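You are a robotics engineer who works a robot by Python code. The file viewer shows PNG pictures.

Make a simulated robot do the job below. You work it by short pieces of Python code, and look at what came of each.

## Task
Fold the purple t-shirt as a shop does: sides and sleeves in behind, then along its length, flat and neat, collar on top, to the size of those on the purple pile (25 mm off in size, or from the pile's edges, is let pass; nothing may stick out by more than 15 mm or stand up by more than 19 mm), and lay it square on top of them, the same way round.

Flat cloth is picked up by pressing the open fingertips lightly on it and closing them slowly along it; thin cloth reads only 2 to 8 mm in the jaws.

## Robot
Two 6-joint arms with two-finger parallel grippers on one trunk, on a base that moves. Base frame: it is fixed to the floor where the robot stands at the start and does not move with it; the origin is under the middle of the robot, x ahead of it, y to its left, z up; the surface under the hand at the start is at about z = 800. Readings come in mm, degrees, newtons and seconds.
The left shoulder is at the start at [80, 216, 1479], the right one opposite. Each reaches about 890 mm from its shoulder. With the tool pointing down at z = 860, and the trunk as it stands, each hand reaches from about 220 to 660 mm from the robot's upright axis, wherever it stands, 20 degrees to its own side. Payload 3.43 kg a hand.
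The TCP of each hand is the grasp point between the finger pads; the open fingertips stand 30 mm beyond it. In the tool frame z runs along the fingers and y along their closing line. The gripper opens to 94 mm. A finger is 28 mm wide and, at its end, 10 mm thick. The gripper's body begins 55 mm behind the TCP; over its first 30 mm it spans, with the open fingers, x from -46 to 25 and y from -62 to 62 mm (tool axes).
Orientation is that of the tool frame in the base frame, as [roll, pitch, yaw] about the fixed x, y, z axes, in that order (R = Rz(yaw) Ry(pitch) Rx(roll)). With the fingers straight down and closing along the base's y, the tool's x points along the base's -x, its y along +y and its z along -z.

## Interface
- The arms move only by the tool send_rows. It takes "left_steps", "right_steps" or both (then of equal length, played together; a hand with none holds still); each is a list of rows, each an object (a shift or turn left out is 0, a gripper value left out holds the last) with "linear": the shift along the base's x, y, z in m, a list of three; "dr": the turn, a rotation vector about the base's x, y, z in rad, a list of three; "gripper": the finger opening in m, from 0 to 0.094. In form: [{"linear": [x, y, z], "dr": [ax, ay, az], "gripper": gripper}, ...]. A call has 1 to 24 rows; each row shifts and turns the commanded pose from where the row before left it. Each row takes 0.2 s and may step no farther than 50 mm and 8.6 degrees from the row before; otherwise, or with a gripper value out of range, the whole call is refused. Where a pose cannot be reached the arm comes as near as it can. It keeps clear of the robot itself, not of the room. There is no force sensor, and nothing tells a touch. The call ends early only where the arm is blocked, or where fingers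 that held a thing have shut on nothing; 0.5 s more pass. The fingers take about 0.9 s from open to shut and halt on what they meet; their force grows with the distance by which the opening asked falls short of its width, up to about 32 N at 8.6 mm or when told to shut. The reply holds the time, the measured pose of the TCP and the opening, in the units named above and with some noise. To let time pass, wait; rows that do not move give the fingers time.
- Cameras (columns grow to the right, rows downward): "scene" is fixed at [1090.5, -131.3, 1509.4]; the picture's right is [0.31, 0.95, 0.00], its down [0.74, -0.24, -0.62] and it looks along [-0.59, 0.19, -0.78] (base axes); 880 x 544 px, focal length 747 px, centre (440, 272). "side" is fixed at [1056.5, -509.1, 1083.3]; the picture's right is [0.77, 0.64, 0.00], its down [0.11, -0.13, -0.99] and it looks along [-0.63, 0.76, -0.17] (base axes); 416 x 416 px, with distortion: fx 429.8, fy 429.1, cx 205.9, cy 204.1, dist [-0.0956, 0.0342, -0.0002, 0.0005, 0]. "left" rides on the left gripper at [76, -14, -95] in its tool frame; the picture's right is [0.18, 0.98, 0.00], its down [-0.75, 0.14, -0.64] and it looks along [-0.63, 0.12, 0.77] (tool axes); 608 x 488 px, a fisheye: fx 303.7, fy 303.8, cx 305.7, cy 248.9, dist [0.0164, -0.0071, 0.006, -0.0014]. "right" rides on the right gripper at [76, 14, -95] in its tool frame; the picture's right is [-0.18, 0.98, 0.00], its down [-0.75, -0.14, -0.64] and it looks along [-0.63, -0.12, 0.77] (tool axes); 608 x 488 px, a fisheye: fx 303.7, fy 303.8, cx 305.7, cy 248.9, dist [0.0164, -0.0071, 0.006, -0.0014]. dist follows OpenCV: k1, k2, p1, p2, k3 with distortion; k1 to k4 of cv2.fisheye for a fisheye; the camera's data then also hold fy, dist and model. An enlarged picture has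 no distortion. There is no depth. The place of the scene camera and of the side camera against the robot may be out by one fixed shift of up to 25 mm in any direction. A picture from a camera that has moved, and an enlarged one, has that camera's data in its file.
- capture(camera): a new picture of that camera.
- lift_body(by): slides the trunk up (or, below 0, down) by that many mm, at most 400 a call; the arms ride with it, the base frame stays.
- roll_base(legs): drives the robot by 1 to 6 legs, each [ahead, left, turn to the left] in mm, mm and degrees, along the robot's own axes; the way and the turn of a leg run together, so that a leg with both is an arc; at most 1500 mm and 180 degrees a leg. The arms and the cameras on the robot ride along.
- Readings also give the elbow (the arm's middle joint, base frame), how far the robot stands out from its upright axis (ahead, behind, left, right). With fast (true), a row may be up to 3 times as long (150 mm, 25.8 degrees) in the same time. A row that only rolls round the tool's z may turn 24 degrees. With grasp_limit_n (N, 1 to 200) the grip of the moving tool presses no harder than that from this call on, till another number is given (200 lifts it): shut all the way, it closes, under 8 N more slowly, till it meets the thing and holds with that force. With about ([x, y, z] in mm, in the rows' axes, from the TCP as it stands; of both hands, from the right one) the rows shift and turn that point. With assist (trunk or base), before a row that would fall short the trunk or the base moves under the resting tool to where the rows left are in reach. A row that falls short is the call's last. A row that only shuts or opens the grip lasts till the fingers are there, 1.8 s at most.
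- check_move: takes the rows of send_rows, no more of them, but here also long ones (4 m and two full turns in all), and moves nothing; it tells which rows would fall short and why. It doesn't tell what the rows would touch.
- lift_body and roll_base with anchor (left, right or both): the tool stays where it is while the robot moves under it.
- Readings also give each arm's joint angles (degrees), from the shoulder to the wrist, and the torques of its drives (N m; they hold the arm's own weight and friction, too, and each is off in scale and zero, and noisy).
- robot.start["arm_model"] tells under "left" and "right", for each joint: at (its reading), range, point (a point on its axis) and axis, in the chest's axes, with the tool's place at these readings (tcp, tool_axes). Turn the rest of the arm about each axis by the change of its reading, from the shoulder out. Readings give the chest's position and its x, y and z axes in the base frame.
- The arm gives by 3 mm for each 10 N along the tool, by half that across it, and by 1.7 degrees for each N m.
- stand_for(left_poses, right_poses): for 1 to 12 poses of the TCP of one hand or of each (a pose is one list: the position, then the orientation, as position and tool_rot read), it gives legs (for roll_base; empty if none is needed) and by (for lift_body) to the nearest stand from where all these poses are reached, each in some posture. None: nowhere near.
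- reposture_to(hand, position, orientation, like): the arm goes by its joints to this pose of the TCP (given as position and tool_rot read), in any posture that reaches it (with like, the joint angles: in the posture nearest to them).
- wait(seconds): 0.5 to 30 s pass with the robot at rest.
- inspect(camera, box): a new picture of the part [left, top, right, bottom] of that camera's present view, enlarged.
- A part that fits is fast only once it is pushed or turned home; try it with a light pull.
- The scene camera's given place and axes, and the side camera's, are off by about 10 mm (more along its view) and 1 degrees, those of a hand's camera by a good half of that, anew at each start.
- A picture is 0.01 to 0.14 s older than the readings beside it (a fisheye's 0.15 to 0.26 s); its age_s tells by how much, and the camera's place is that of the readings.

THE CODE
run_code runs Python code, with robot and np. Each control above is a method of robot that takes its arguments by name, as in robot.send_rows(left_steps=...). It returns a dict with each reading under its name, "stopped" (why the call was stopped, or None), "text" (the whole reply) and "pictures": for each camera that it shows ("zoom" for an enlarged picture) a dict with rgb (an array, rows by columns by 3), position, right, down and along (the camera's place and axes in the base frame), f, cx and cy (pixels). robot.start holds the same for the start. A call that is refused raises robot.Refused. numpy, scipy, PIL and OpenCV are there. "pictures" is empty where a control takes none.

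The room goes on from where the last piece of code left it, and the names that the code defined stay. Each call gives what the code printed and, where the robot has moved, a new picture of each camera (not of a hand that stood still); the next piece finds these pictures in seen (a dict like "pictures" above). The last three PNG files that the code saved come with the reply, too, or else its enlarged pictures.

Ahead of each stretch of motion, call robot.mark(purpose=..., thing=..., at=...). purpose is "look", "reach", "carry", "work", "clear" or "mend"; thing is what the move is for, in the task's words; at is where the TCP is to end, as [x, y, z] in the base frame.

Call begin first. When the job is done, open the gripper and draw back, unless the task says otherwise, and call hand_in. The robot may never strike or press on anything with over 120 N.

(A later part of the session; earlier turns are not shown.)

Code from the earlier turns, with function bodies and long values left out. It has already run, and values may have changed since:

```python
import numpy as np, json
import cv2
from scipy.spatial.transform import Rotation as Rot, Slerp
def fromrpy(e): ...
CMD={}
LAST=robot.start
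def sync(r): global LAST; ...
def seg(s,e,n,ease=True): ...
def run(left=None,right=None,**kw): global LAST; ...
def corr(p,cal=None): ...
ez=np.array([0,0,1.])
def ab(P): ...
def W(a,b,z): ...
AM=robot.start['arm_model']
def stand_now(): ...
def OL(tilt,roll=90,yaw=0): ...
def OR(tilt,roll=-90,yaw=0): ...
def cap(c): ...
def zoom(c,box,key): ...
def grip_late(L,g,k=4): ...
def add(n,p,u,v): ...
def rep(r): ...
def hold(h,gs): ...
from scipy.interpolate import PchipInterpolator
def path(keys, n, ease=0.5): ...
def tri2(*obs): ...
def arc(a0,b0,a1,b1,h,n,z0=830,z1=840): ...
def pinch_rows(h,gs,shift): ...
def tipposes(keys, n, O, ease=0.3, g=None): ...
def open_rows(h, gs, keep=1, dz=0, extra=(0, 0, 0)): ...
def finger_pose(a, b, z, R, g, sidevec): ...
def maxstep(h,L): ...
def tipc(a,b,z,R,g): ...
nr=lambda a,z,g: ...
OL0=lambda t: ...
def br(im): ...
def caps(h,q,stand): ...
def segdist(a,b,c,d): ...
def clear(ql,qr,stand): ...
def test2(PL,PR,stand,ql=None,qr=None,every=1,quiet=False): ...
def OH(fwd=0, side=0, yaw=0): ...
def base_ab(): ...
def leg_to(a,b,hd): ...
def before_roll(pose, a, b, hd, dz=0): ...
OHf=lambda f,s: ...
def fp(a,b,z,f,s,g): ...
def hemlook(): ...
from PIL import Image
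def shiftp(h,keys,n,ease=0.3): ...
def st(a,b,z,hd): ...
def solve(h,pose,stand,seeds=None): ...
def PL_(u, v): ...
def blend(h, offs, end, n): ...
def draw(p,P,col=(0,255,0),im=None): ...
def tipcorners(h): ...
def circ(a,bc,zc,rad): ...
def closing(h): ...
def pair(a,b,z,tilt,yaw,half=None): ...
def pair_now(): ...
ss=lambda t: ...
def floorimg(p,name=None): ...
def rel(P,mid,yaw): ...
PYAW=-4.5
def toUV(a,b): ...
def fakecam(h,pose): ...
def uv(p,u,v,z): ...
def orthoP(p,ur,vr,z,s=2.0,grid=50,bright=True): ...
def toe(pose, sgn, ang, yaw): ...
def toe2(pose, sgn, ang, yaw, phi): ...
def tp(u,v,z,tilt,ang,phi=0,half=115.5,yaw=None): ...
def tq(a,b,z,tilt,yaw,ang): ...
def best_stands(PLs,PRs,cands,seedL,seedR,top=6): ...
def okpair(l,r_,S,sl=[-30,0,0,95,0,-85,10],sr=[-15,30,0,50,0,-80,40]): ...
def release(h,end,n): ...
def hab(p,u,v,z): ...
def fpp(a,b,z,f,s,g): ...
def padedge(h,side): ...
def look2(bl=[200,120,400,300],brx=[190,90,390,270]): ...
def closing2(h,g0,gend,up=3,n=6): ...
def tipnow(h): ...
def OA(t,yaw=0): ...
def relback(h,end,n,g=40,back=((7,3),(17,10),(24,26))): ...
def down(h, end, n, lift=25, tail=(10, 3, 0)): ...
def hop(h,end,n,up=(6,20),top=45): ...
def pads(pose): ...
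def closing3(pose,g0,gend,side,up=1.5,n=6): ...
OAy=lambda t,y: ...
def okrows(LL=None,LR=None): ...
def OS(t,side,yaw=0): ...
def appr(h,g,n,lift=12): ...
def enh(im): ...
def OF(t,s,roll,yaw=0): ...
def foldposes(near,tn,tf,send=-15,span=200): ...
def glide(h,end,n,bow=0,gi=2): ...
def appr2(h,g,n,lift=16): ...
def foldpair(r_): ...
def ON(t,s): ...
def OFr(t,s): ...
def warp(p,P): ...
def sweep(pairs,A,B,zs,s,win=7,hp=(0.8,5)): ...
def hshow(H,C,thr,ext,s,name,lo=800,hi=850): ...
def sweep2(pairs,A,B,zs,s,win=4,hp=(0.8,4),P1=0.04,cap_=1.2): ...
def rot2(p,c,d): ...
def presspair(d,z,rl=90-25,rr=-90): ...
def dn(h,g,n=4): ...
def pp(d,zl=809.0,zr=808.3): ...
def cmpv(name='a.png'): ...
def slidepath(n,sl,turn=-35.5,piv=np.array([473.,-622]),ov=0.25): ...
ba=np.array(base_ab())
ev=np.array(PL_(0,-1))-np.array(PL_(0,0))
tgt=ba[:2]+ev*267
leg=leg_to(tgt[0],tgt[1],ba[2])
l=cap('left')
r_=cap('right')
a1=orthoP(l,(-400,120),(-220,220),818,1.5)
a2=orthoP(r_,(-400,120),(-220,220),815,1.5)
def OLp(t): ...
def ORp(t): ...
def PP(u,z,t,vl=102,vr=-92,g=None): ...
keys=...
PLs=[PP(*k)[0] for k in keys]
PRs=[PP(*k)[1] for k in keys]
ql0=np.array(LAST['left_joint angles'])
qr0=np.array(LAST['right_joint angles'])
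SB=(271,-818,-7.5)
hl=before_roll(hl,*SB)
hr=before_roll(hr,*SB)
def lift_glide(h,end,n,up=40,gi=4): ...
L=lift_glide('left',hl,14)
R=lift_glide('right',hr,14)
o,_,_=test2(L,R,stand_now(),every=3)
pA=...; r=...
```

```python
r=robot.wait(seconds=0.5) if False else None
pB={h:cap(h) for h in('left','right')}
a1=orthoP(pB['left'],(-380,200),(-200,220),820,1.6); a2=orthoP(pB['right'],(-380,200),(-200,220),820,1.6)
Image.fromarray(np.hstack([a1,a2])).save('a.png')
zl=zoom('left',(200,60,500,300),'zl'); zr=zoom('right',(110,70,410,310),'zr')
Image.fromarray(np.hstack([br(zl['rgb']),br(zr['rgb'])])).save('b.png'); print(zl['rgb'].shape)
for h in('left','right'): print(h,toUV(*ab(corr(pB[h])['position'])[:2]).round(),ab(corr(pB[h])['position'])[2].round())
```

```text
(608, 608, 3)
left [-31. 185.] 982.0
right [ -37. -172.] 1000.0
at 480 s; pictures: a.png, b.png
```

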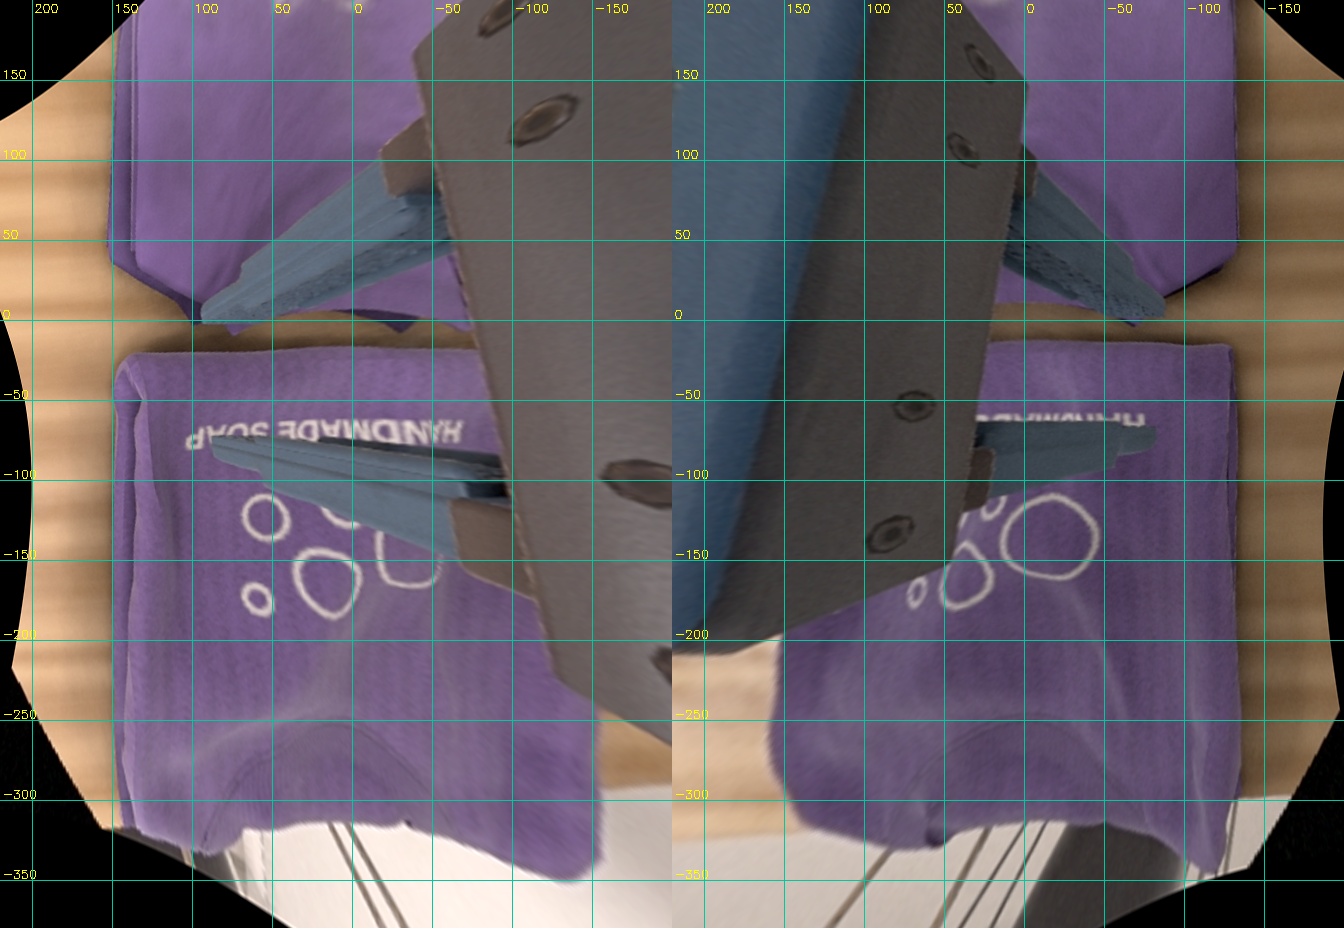

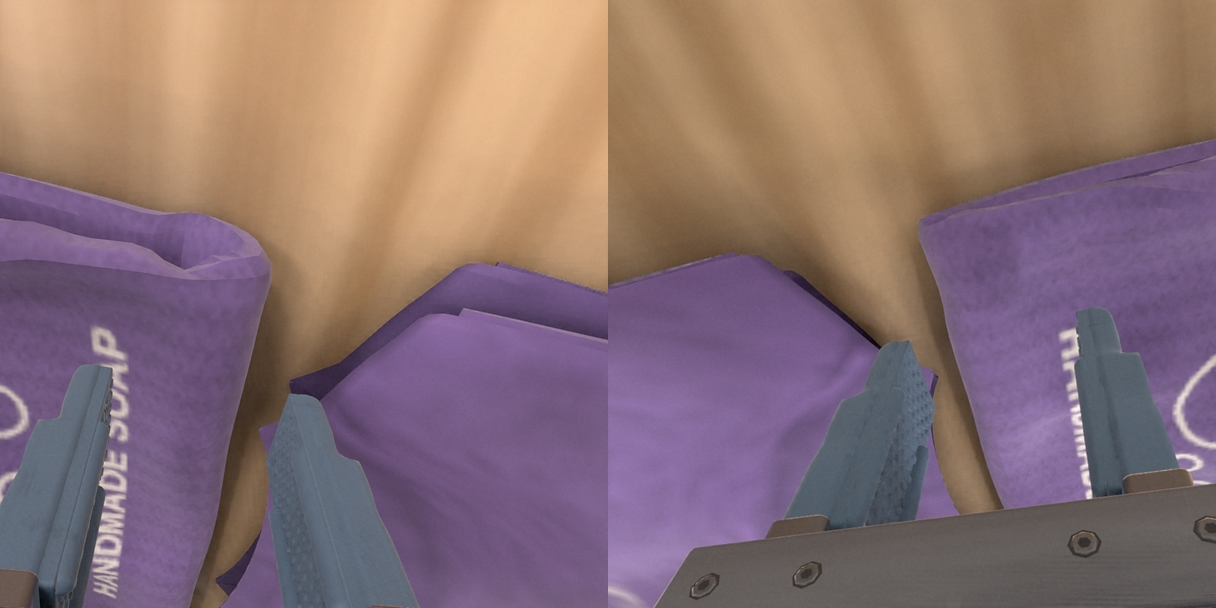

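```python
eu=W(*PL_(1,0),0)-W(*PL_(0,0),0); evv=W(*PL_(0,1),0)-W(*PL_(0,0),0)
VL,VR=108,-99
gl=finger_pose(*PL_(-47,VL),812.0,OLp(-9),32,-eu); gr=finger_pose(*PL_(-44,VR),812.0,ORp(-9),32,-eu)
def down_to(h,g):
    s=seg(CMD[h],(g[0]+ez*32,g[1],None),3); out=[(q,Q,None) for q,Q,gg in s]; out[0]=(out[0][0],out[0][1],g[2])
    return out+[(g[0]+ez*d,g[1],None) for d in(24,15,7,2,0)]
L=down_to('left',gl); R=down_to('right',gr)
robot.mark(purpose='reach',thing='purple t-shirt',at=gl[0].round().tolist())
if okrows(L,R):
    r=run(L,R); rep(r)
    zl=zoom('left',(190,90,450,330),'zl'); zr=zoom('right',(160,90,420,330),'zr')
    Image.fromarray(np.hstack([br(zl['rgb']),br(zr['rgb'])])).save('b.png')
```

```text
left (np.float64(9.0), np.float64(0.4))
right (np.float64(9.0), np.float64(0.3))
every row is in reach
left [ 776.5 -794.8  845.8] cmd [ 779.1 -796.3  839.1] w 31.2 tq [-2.57, 11.99, 1.0, 4.32, 0.05, -0.06, 0.08]
right [  767.  -1002.3   857. ] cmd [  765.8 -1002.9   839.1] w 31.2 tq [-1.47, -0.48, -1.18, -3.99, 0.14, 0.0, 0.04]
stopped None t 481.6 chest [ 264.1 -812.  1379.4]
at 482 s; pictures: scene, right, left, side, b.png
```

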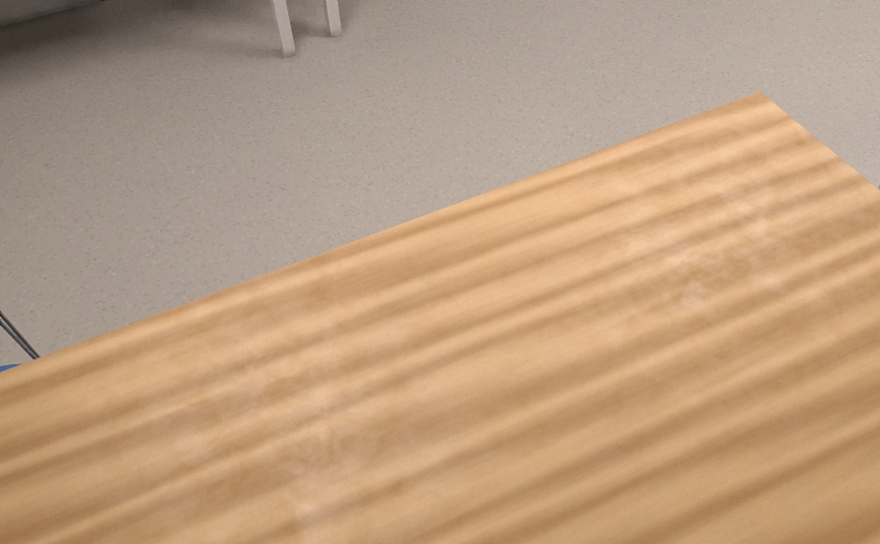

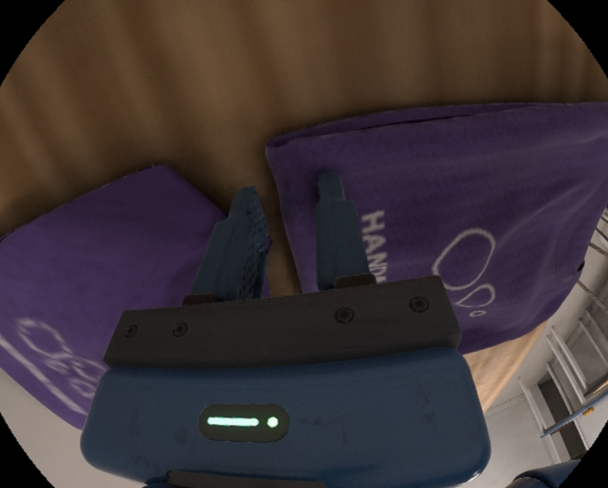

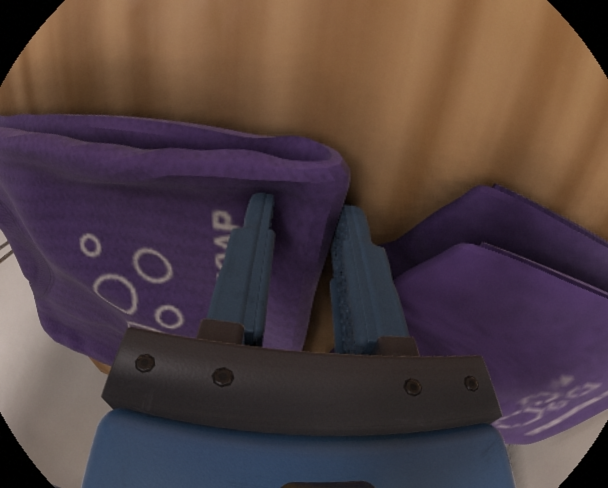

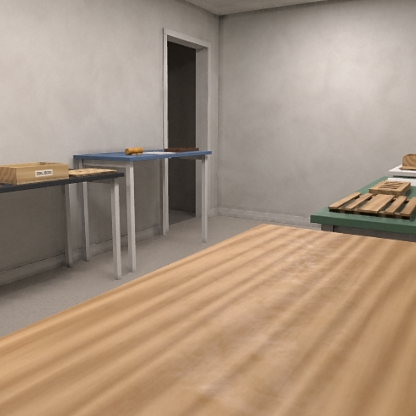

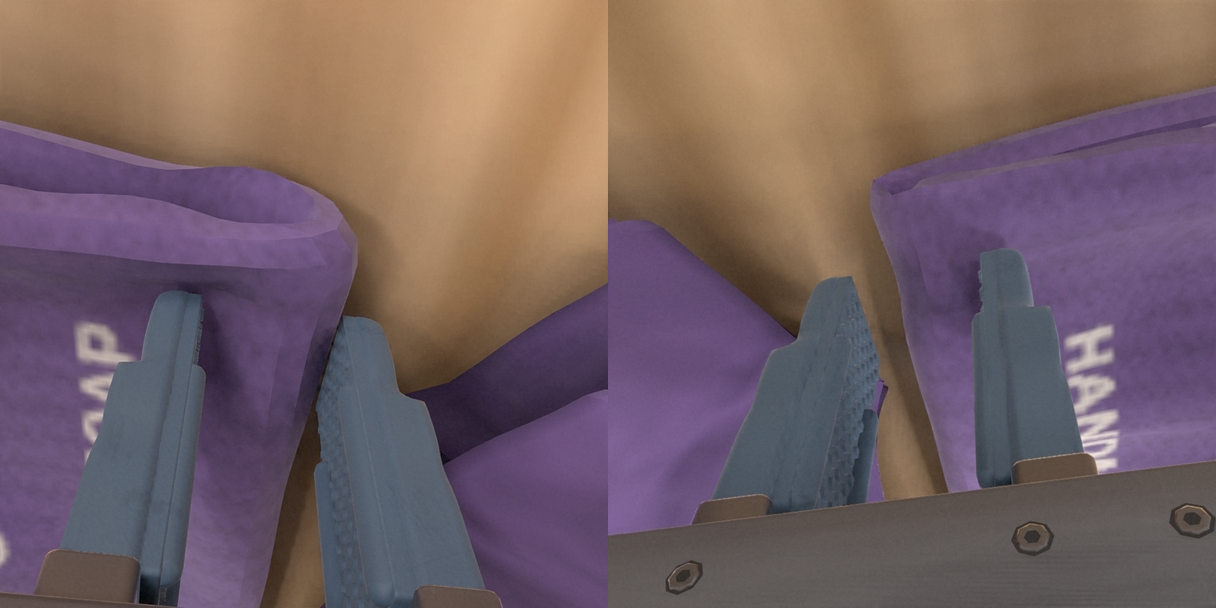

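```python
pC={h:cap(h) for h in('left','right')}
def corners(h,r=None):
    r=r or LAST; p=np.array(r[h+'_position']); R=fromrpy(r[h+'_tool_rot']); g=r[h+'_gripper_width']; y=R[:,1]*np.sign(R[:,1]@eu); out={}
    for nm,s in(('farpad',g/2),('farout',g/2+10),('nearpad',-g/2),('nearout',-g/2-10)):
        out[nm]=[p+30*R[:,2]+y*s+R[:,0]*k for k in(-12,12)]
    return out
def UVZ(P): q=ab(P); return np.r_[toUV(q[0],q[1]),q[2]].round(1)
ims=[]
for h in('left','right'):
    c=corners(h); print(h,LAST[h+'_tool_rot'],{k:[UVZ(x).tolist() for x in v] for k,v in c.items()})
    im=orthoP(pB[h],(-90,70),(40,170) if h=='left' else (-160,-30),816 if h=='left' else 822,5,grid=10)
    v1=170 if h=='left' else -30
    for k,v in c.items():
        for x in v:
            q=UVZ(x); cv2.circle(im,(int((v1-q[1])*5),int((70-q[0])*5)),4,(255,0,0),-1)
    ims.append(im)
Image.fromarray(np.hstack(ims)).save('a.png')
ims=[]
for h in('left','right'):
    im=orthoP(pA[h],(-90,70),(40,170) if h=='left' else (-160,-30),816 if h=='left' else 822,5,grid=10); ims.append(im)
Image.fromarray(np.hstack(ims)).save('b.png')
print(LAST['chest axes'])
```

```text
left [-172.0, 0.4, 94.6] {'farpad': [[-17.9, 97.1, 814.0], [-18.0, 121.1, 813.8]], 'farout': [[-8.0, 97.1, 812.6], [-8.1, 121.1, 812.4]], 'nearpad': [[-48.8, 96.9, 818.3], [-48.9, 120.9, 818.2]], 'nearout': [[-58.7, 96.9, 819.7], [-58.8, 120.9, 819.6]]}
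right [173.5, 0.8, -85.8] {'farpad': [[-10.2, -86.0, 825.6], [-10.3, -110.0, 825.3]], 'farout': [[-0.3, -86.0, 824.5], [-0.3, -110.0, 824.1]], 'nearpad': [[-41.2, -86.0, 829.1], [-41.3, -110.0, 828.8]], 'nearout': [[-51.1, -85.9, 830.3], [-51.2, -109.9, 829.9]]}
[[0.9997, 0.026, 0.0043], [-0.0259, 0.9997, -0.0006], [-0.0043, 0.0005, 1.0]]
at 483 s; pictures: a.png, b.png
```

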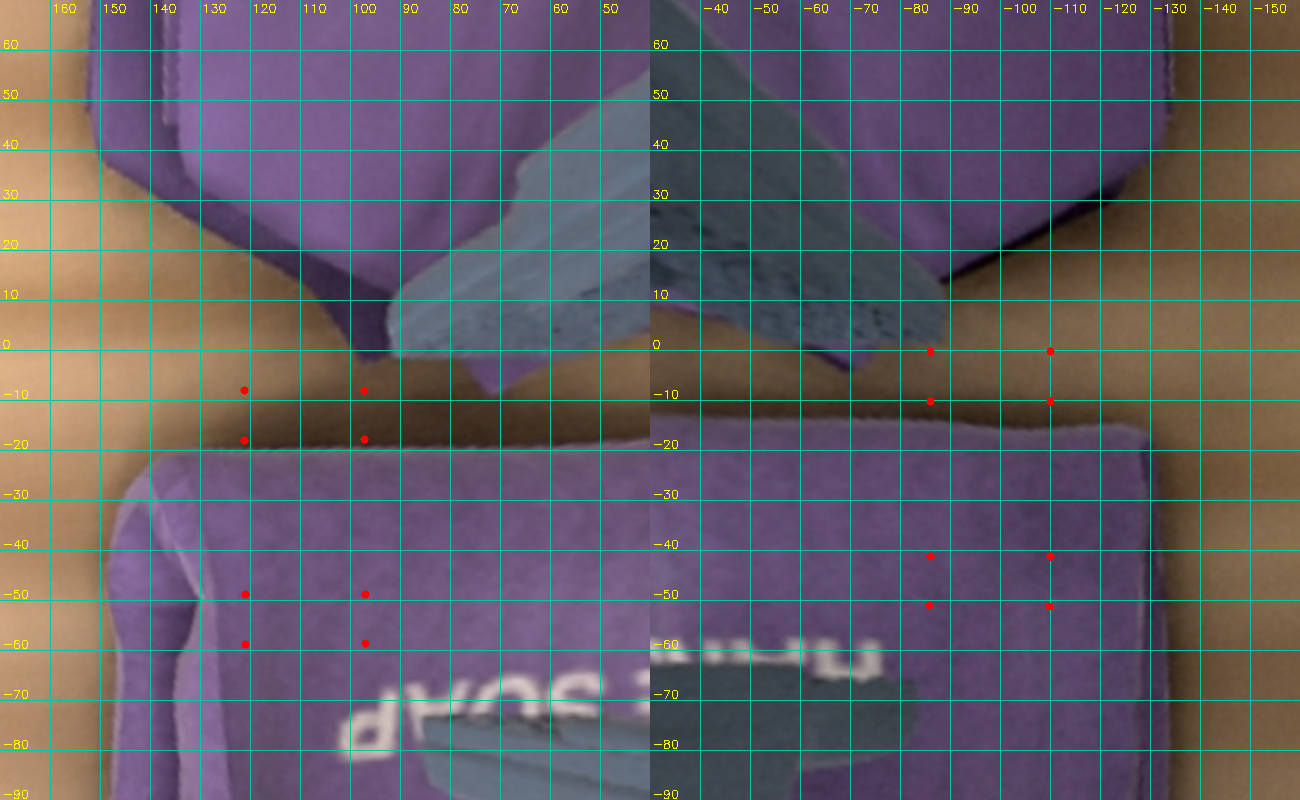

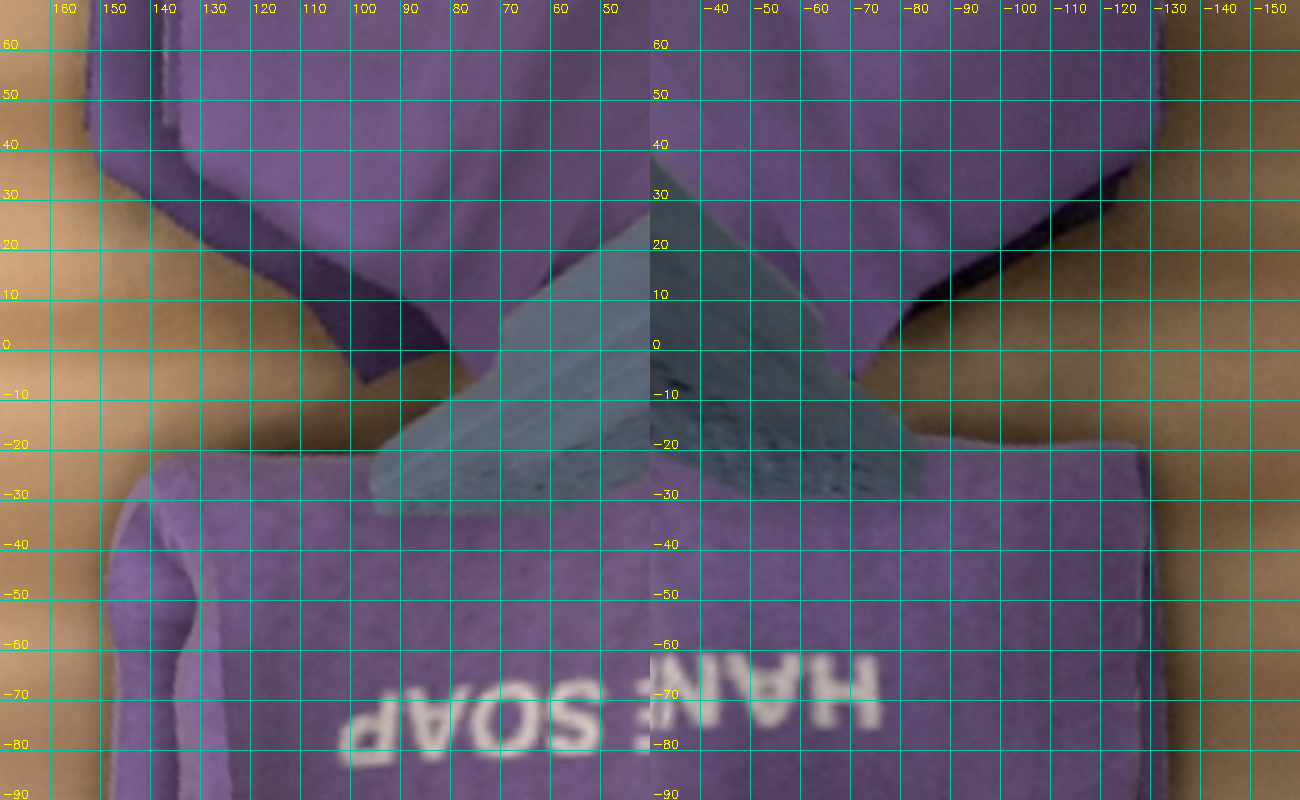

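```python
def FP(h,u,v,z,t,g):
    R=OLp(t) if h=='left' else ORp(t); p=finger_pose(*PL_(u,v),z,R,g,-eu); return (p[0],p[1],None)
kl=[(-48,817.5,-6),(-48,816,-3),(-48,814.5,-1),(-48,813.5,1),(-52,813.5,1),(-57,813.5,1),(-57.5,813,-1),(-57.5,812.5,-3),(-57.5,812,-5),(-57.5,811.5,-7)]
kr=[(-41.5,826,0),(-41.5,822.3,7.5),(-41.5,818.5,15),(-41.5,814.5,22),(-47.5,814.5,22),(-54,814.5,21),(-55,813.6,14),(-55,812.6,7),(-55,811.8,0),(-55,811.5,-7)]
L=[FP('left',u,VL,z,t,31.5) for u,z,t in kl]; R=[FP('right',u,VR,z,t,31.5) for u,z,t in kr]
robot.mark(purpose='mend',thing='purple t-shirt',at=R[-1][0].round().tolist())
print(maxstep('right',R))
R[0]=(R[0][0],ORp(-0.8),None)
if okrows(L,R):
    r=run(L,R); rep(r)
    for h in('left','right'): print(h,LAST[h+'_tool_rot'],{k:UVZ(v[0]).tolist() for k,v in corners(h).items()})
    zl=zoom('left',(190,90,450,330),'zl'); zr=zoom('right',(160,90,420,330),'zr')
    Image.fromarray(np.hstack([br(zl['rgb']),br(zr['rgb'])])).save('b.png')
```

```text
(np.float64(17.0), np.float64(9.0))
left (np.float64(7.1), np.float64(3.0))
right (np.float64(17.0), np.float64(8.3))
every row is in reach
left [ 766.7 -795.2  840.4] cmd [ 767.4 -795.3  839.4] w 31.9 tq [-1.45, 16.35, 0.51, 8.24, -0.03, -0.07, 0.06]
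right [  752.7 -1001.2   840.8] cmd [  753.6 -1001.9   839.4] w 31.9 tq [-0.15, 13.34, -1.26, 6.39, 0.25, -0.16, 0.04]
stopped None t 485.3 chest [ 270.3 -813.7 1379.3]
left [-173.0, -0.1, 94.4] {'farpad': [-26.7, 96.1, 808.7], 'farout': [-16.8, 96.1, 807.4], 'nearpad': [-58.4, 96.1, 812.5], 'nearout': [-68.3, 96.1, 813.8]}
right [173.1, -0.1, -85.7] {'farpad': [-24.4, -86.5, 809.1], 'farout': [-14.5, -86.5, 807.9], 'nearpad': [-56.1, -86.4, 812.9], 'nearout': [-66.0, -86.4, 814.1]}
at 486 s; pictures: scene, right, left, side, b.png
```

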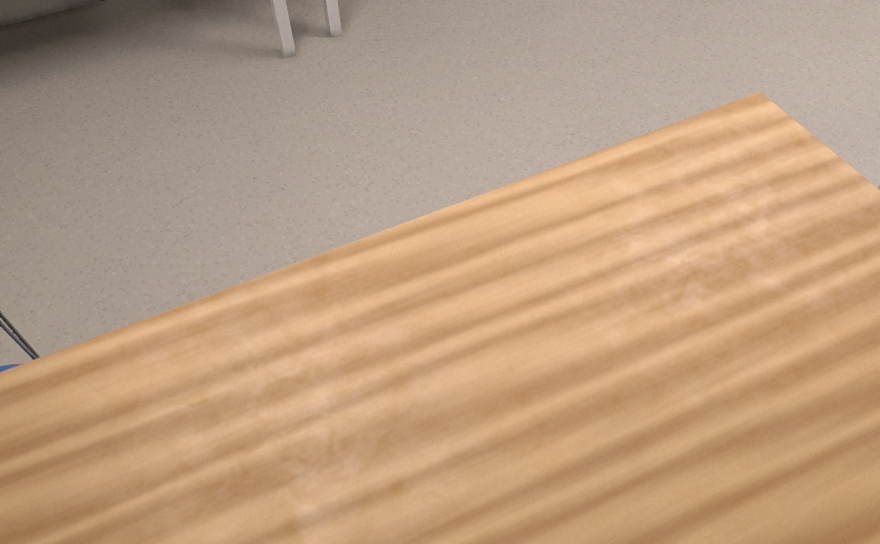

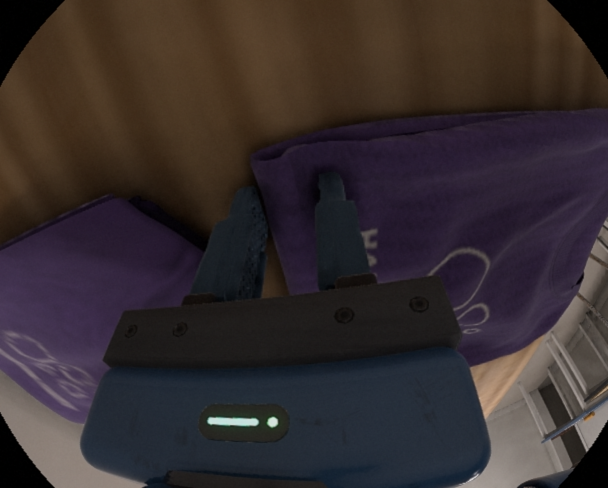

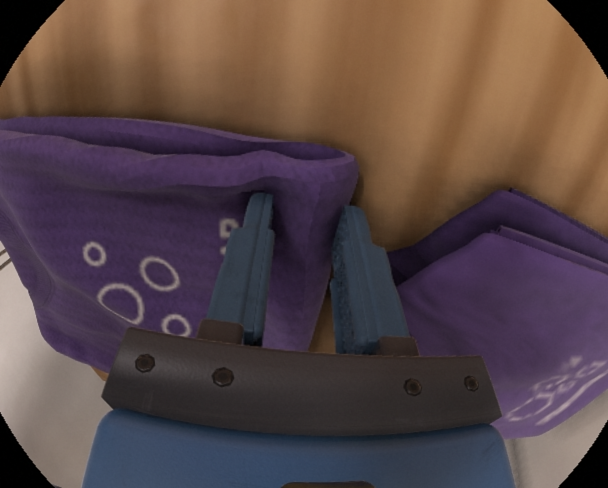

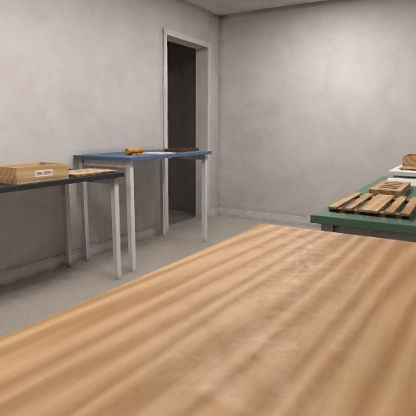

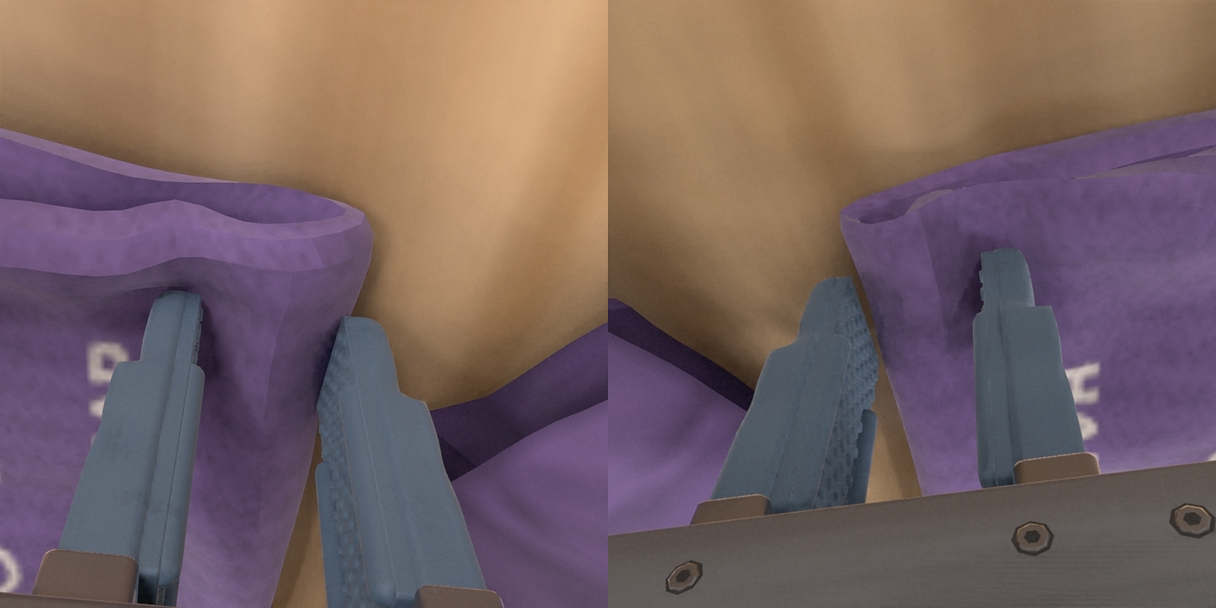

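```python
gl=FP('left',-57.5,VL,812,-11,31.5); gr=FP('right',-55,VR,812,-11,31.5)
L=[gl]+closing3(gl,31.5,8,-eu,up=1.5,n=4); R=[gr]+closing3(gr,31.5,8,-eu,up=1.5,n=4)
print([x[2] for x in L])
robot.mark(purpose='reach',thing='purple t-shirt',at=L[-1][0].round().tolist())
if okrows(L,R):
    r=run(L,R); rep(r)
    for h in('left','right'): print(h,LAST[h+'_tool_rot'],{k:UVZ(v[0]).tolist() for k,v in corners(h).items()})
    zl=zoom('left',(190,90,450,330),'zl'); zr=zoom('right',(160,90,420,330),'zr')
    Image.fromarray(np.hstack([br(zl['rgb']),br(zr['rgb'])])).save('b.png')
```

```text
[None, np.float64(24.666666666666668), np.float64(17.833333333333336), np.float64(11.0), 0, None, None]
left (np.float64(3.0), np.float64(4.0))
right (np.float64(3.0), np.float64(4.0))
every row is in reach
left [ 756.7 -795.1  845.4] cmd [ 757.8 -794.6  842.2] w 7.2 tq [-1.4, 12.9, 0.86, 7.04, -0.27, -0.42, 0.16]
right [  742.5 -1000.5   843.7] cmd [  744.  -1001.1   842.2] w 8.4 tq [-0.31, 13.86, -1.27, 5.47, 0.14, -0.42, 0.07]
stopped None t 487.6 chest [ 268.9 -813.8 1379.3]
left [-169.3, 0.3, 94.5] {'farpad': [-50.9, 95.3, 815.3], 'farout': [-41.1, 95.3, 813.5], 'nearpad': [-58.0, 95.2, 816.7], 'nearout': [-67.8, 95.2, 818.5]}
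right [169.4, 0.1, -85.6] {'farpad': [-48.3, -86.5, 813.5], 'farout': [-38.5, -86.5, 811.6], 'nearpad': [-56.6, -86.5, 815.0], 'nearout': [-66.4, -86.5, 816.8]}
at 488 s; pictures: scene, right, left, side, b.png
```

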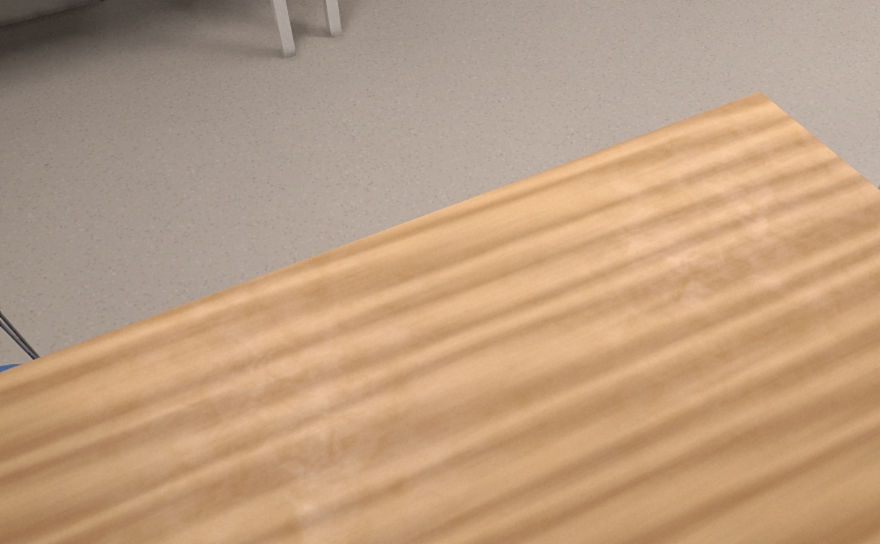

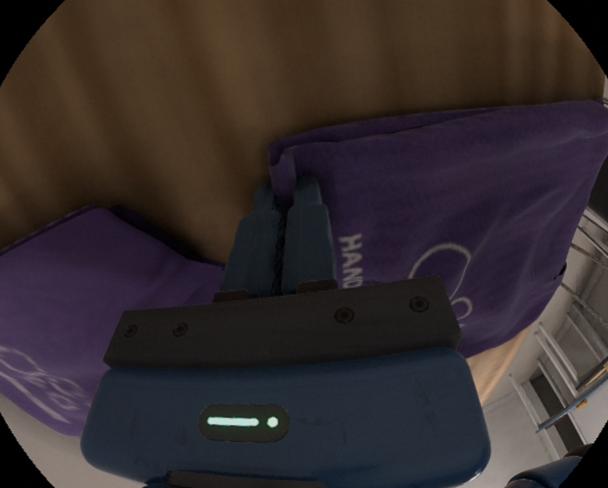

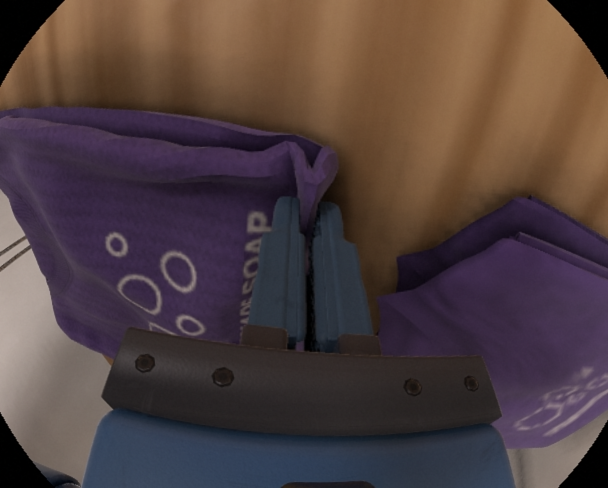

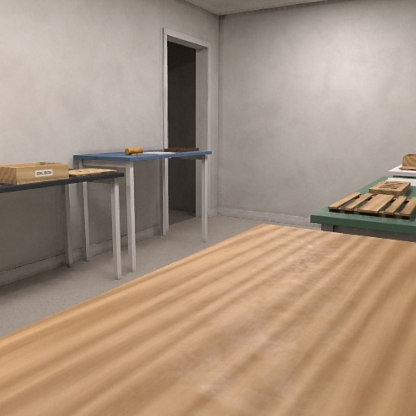

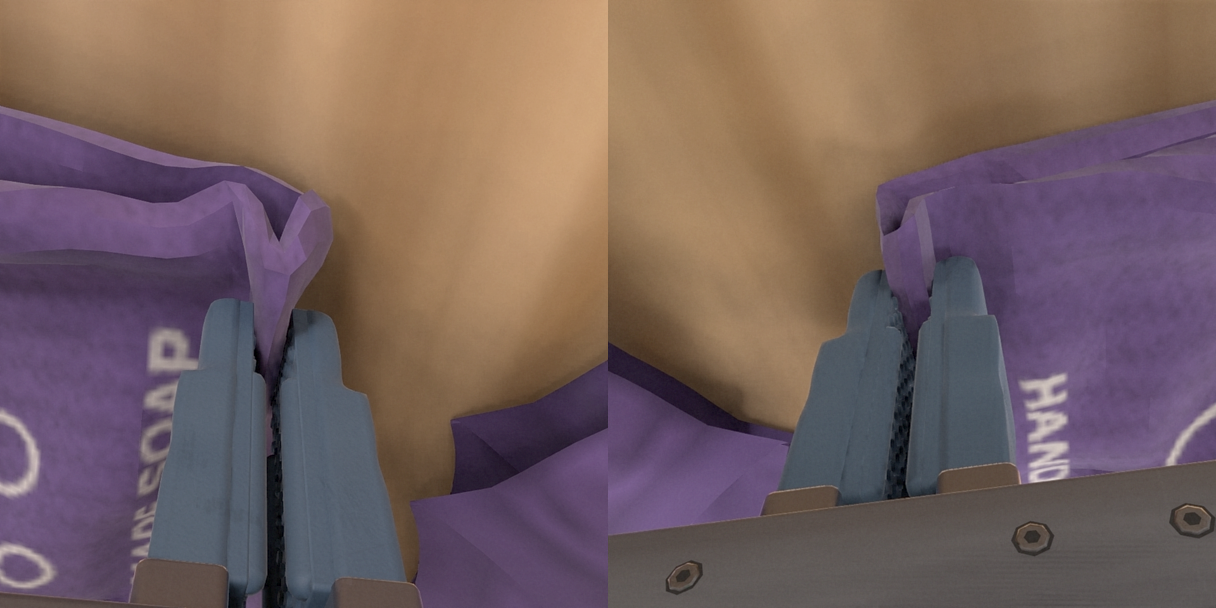

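```python
def tips_uvz(h): return UVZ(CMD[h][0]+30*CMD[h][1][:,2])
print(tips_uvz('left'),tips_uvz('right'))
def dragpath(keys,n,ease=0.5):
    # keys: s (spacing), u, dv, z, tilt
    K=np.array(keys,float); t=np.arange(1,n+1)/n; t=(1-ease)*t+ease*(3*t*t-2*t**3)
    S=PchipInterpolator((K[:,0]-K[0,0])/(K[-1,0]-K[0,0]),K[:,1:],axis=0)(t); L=[];R=[]
    for u,dv,z,ti in S:
        L.append(tipc(*PL_(u-1.2,VL+dv),z,OLp(ti),None)); R.append(tipc(*PL_(u+1.2,VR+dv),z,ORp(ti),None))
    return L,R
L,R=dragpath([(0,-52.3,0,812.8,-11),(45,-42,0,850,-7),(95,-6,-1,874,0),(170,65,-3,878,9),(305,200,-3,870,21)],19)
o,_,_=test2(L,R,stand_now(),every=4)
robot.mark(purpose='carry',thing='purple t-shirt',at=PP(322,850,30,VL-3,VR-3)[0][0].round().tolist())
if okrows(L,R):
    r=run(L,R); rep(r)
    pD={h:cap(h) for h in('left','right')}
    Image.fromarray(np.hstack([br(pD['left']['rgb']),br(pD['right']['rgb'])])).save('a.png')
```

```text
[-53.6 108.  812.7] [-51.1 -99.  812.7]
[ 758. -795.  851.] [  744. -1001.   851.] err 0.0 0.0 [ -17.   17.   81.    4. -108.  -70.] [ -11.   17.   81.    2. -108.  -81.] clear (99, 137, 87)
[ 777. -796.  893.] [  763. -1003.   893.] err 0.0 0.0 [ -17.   17.   89.    2. -110.  -70.] [ -11.   17.   89.    1. -110.  -81.] clear (99, 138, 134)
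[ 839. -803.  907.] [  825. -1010.   907.] err 0.0 0.0 [ -16.   22.   85.   -2. -101.  -72.] [ -11.   22.   85.   -1. -101.  -82.] clear (99, 155, 147)
[ 911. -810.  906.] [  897. -1016.   906.] err 0.0 0.0 [-15.  29.  73.  -4. -88. -73.] [-10.  29.  72.  -2. -87. -83.] clear (99, 185, 138)
[ 972. -814.  901.] [  958. -1021.   901.] err 0.0 0.0 [-13.  37.  57.  -6. -75. -73.] [ -9.  38.  55.  -2. -74. -83.] clear (99, 217, 127)
[ 993. -816.  898.] [  979. -1023.   898.] err 0.0 0.0 [-13.  40.  49.  -6. -70. -73.] [ -9.  42.  47.  -3. -68. -83.] clear (99, 232, 122)
left (np.float64(18.7), np.float64(2.7))
right (np.float64(18.7), np.float64(2.7))
every row is in reach
left [ 991.2 -816.1  898.2] cmd [ 992.7 -816.1  898. ] w 7.2 tq [-1.17, 26.08, 0.59, 10.49, -0.31, 0.5, 0.17]
right [  977.7 -1022.5   899.2] cmd [  978.9 -1022.6   898. ] w 8.4 tq [-0.15, 21.24, -1.19, 7.35, -0.01, 0.45, 0.09]
stopped None t 492.0 chest [ 270.2 -813.5 1379.3]
at 492 s; pictures: scene, right, left, side, a.png
```

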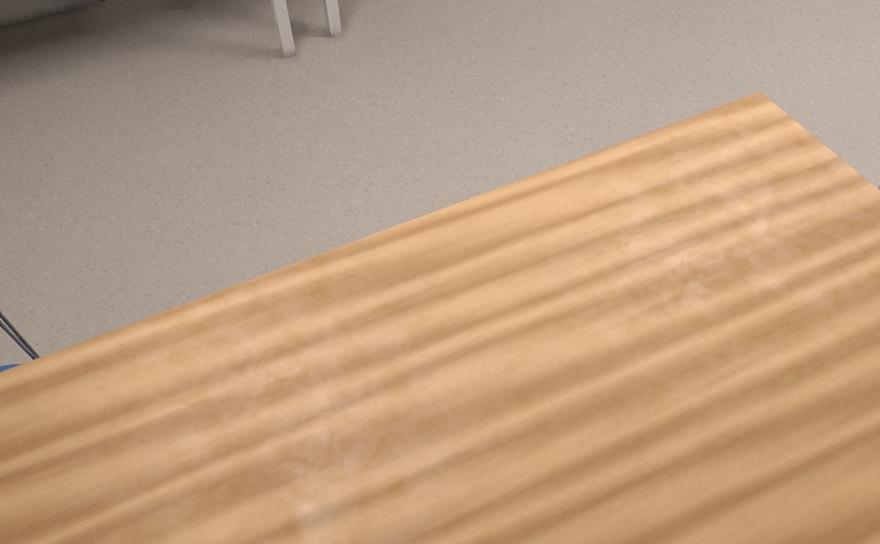

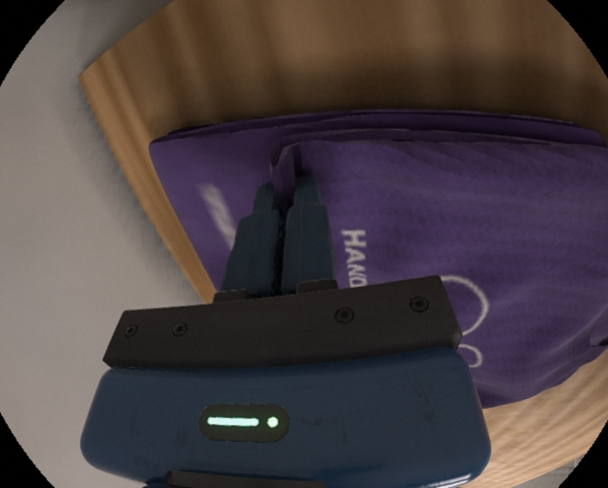

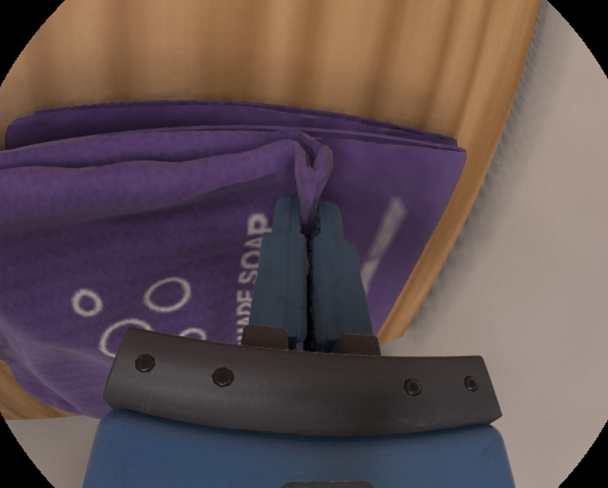

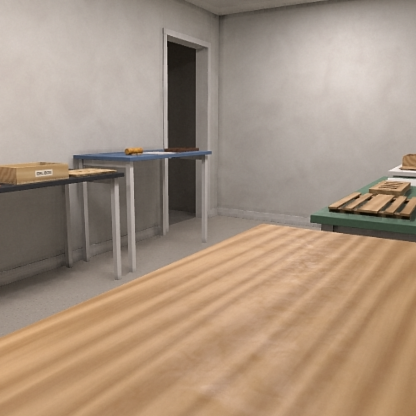

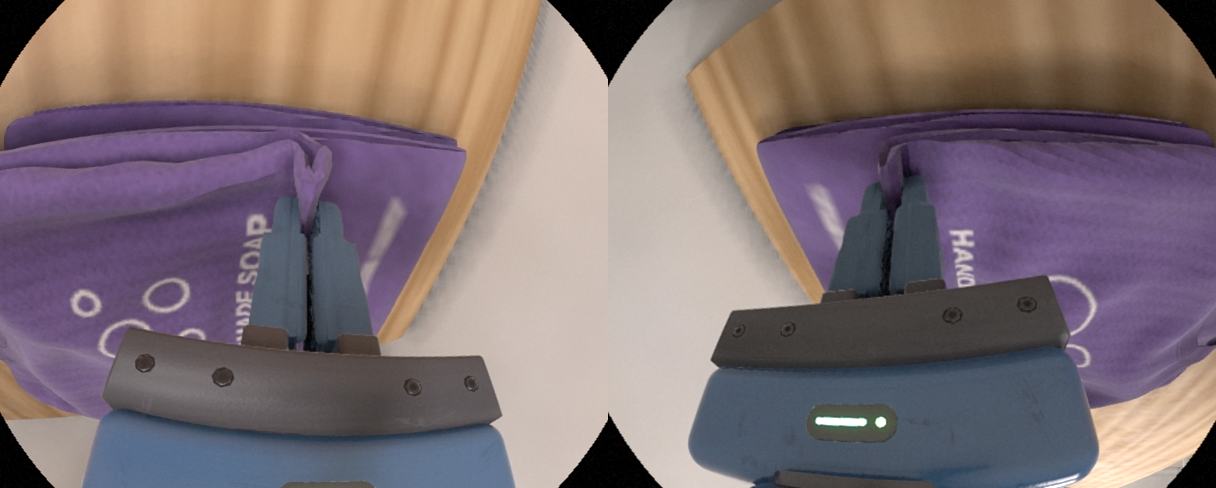

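```python
a1=orthoP(pD['left'],(-100,400),(-200,220),826,1.6); a2=orthoP(pD['right'],(-100,400),(-200,220),826,1.6)
Image.fromarray(np.hstack([a1,a2])).save('a.png')
print('far corners',uv(pD['left'],466,152,824),uv(pD['right'],150,146,824))
print([uv(pD['left'],*p,824) for p in[(455,185),(430,240),(400,300)]],[uv(pD['right'],*p,824) for p in[(162,180),(185,235),(210,280)]])
r=robot.lift_body(by=-235,anchor='both'); print(r['stopped']); sync(r); rep(r); print(r['left_joint angles'],r['right_joint angles'],tips_uvz('left'),tips_uvz('right'))
pE={h:cap(h) for h in('left','right')}
```

```text
far corners [356.0, 130.0] [355.0, -127.0]
[[360.0, 97.0], [362.0, 33.0], [366.0, -59.0]] [[360.0, -92.0], [365.0, -25.0], [364.0, 43.0]]
None
left [ 991.6 -816.1  899.6] cmd [ 991.6 -816.1  899.6] w 7.2 tq [-1.25, 27.05, 0.77, 9.02, -0.22, 0.51, 0.08]
right [  977.9 -1022.3   900.2] cmd [  977.9 -1022.3   900.2] w 8.4 tq [-0.2, 21.99, -1.22, 6.1, 0.01, 0.6, 0.09]
stopped None t 496.4 chest [ 269.8 -813.7 1145.6]
[-12.9, 49.0, 0.0, 76.8, -5.7, -105.3, -76.8] [-9.5, 50.1, 0.0, 74.6, -2.6, -103.9, -84.4] [197.7 104.8 871.6] [ 200.1 -101.8  872.2]
at 496 s; pictures: scene, side, a.png
```

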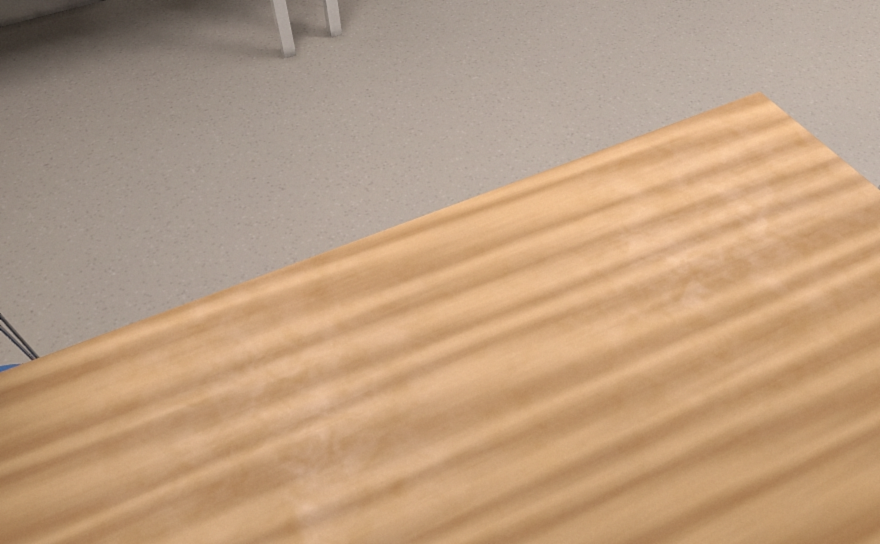

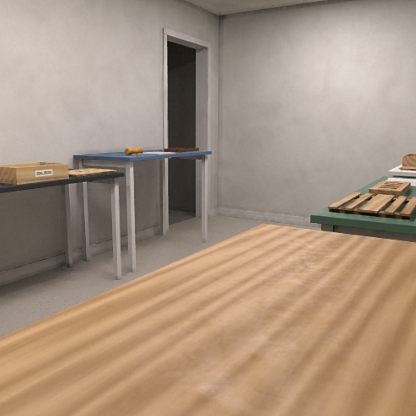

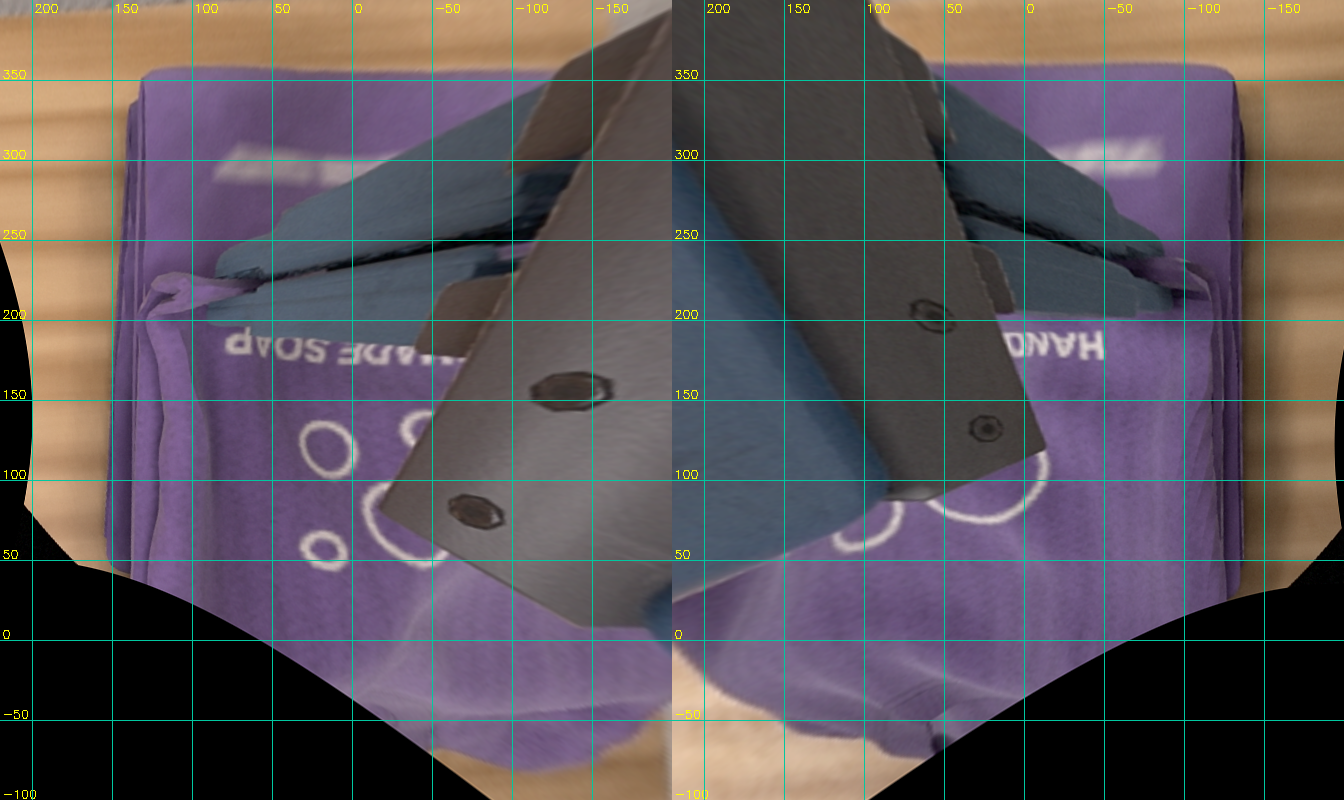

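```python
L,R=dragpath([(0,199,-3,872,21),(70,268,-5,863,25),(110,308,-6,854,28.5),(130,326,-6,846,30.5)],11,ease=0.7)
o,_,_=test2(L,R,stand_now(),every=4)
if okrows(L,R):
    r=run(L,R); rep(r)
    for h in('left','right'): print(h,LAST[h+'_tool_rot'],LAST[h+'_joint angles'],{k:UVZ(v[0]).tolist() for k,v in corners(h).items()})
    pF={h:cap(h) for h in('left','right')}
    a1=orthoP(pF['left'],(-50,400),(-200,220),835,1.6); a2=orthoP(pF['right'],(-50,400),(-200,220),835,1.6)
    Image.fromarray(np.hstack([a1,a2])).save('a.png')
    zl=zoom('left',(190,70,450,330),'zl'); zr=zoom('right',(160,70,420,330),'zr')
    Image.fromarray(np.hstack([br(zl['rgb']),br(zr['rgb'])])).save('b.png')
```

```text
[ 997. -817.  900.] [  983. -1023.   900.] err 0.0 0.0 [ -13.   50.   75.   -6. -104.  -77.] [  -9.   51.   73.   -2. -103.  -84.] clear (99, 262, 80)
[1046. -822.  893.] [ 1032. -1028.   893.] err 0.0 0.0 [-12.  56.  60.  -6. -93. -77.] [ -9.  57.  58.  -2. -91. -85.] clear (99, 281, 113)
[1101. -828.  879.] [ 1087. -1034.   879.] err 0.0 0.0 [-11.  64.  39.  -7. -75. -76.] [ -8.  67.  34.  -3. -72. -84.] clear (99, 303, 93)
[1114. -829.  872.] [ 1100. -1035.   872.] err 0.0 0.0 [-11.  67.  31.  -8. -69. -75.] [ -8.  71.  23.  -3. -64. -84.] clear (99, 310, 84)
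left (np.float64(15.6), np.float64(1.3))
right (np.float64(15.6), np.float64(1.3))
every row is in reach
left [1109.8 -829.   880.1] cmd [1113.6 -828.6  871.8] w 7.6 tq [0.44, 23.51, 0.62, 6.85, -0.31, 0.5, 0.16]
right [ 1096.6 -1035.1   879.3] cmd [ 1099.8 -1035.2   871.8] w 8.4 tq [0.49, 19.83, -1.26, 4.2, -0.02, 0.63, 0.05]
stopped None t 499.0 chest [ 264.9 -813.  1145.8]
left [149.2, 0.2, 94.6] [-11.0, 66.8, 0.0, 32.7, -7.4, -69.8, -75.1] {'farpad': [324.4, 89.3, 856.3], 'farout': [333.0, 89.4, 861.4], 'nearpad': [317.9, 89.3, 852.4], 'nearout': [309.3, 89.2, 847.3]}
right [-148.9, 0.3, -85.5] [-8.2, 70.8, 0.0, 24.1, -2.6, -64.1, -84.2] {'farpad': [327.9, -93.1, 855.8], 'farout': [336.4, -93.1, 861.0], 'nearpad': [320.7, -93.1, 851.5], 'nearout': [312.1, -93.0, 846.3]}
at 499 s; pictures: scene, right, left, side, a.png, b.png
```

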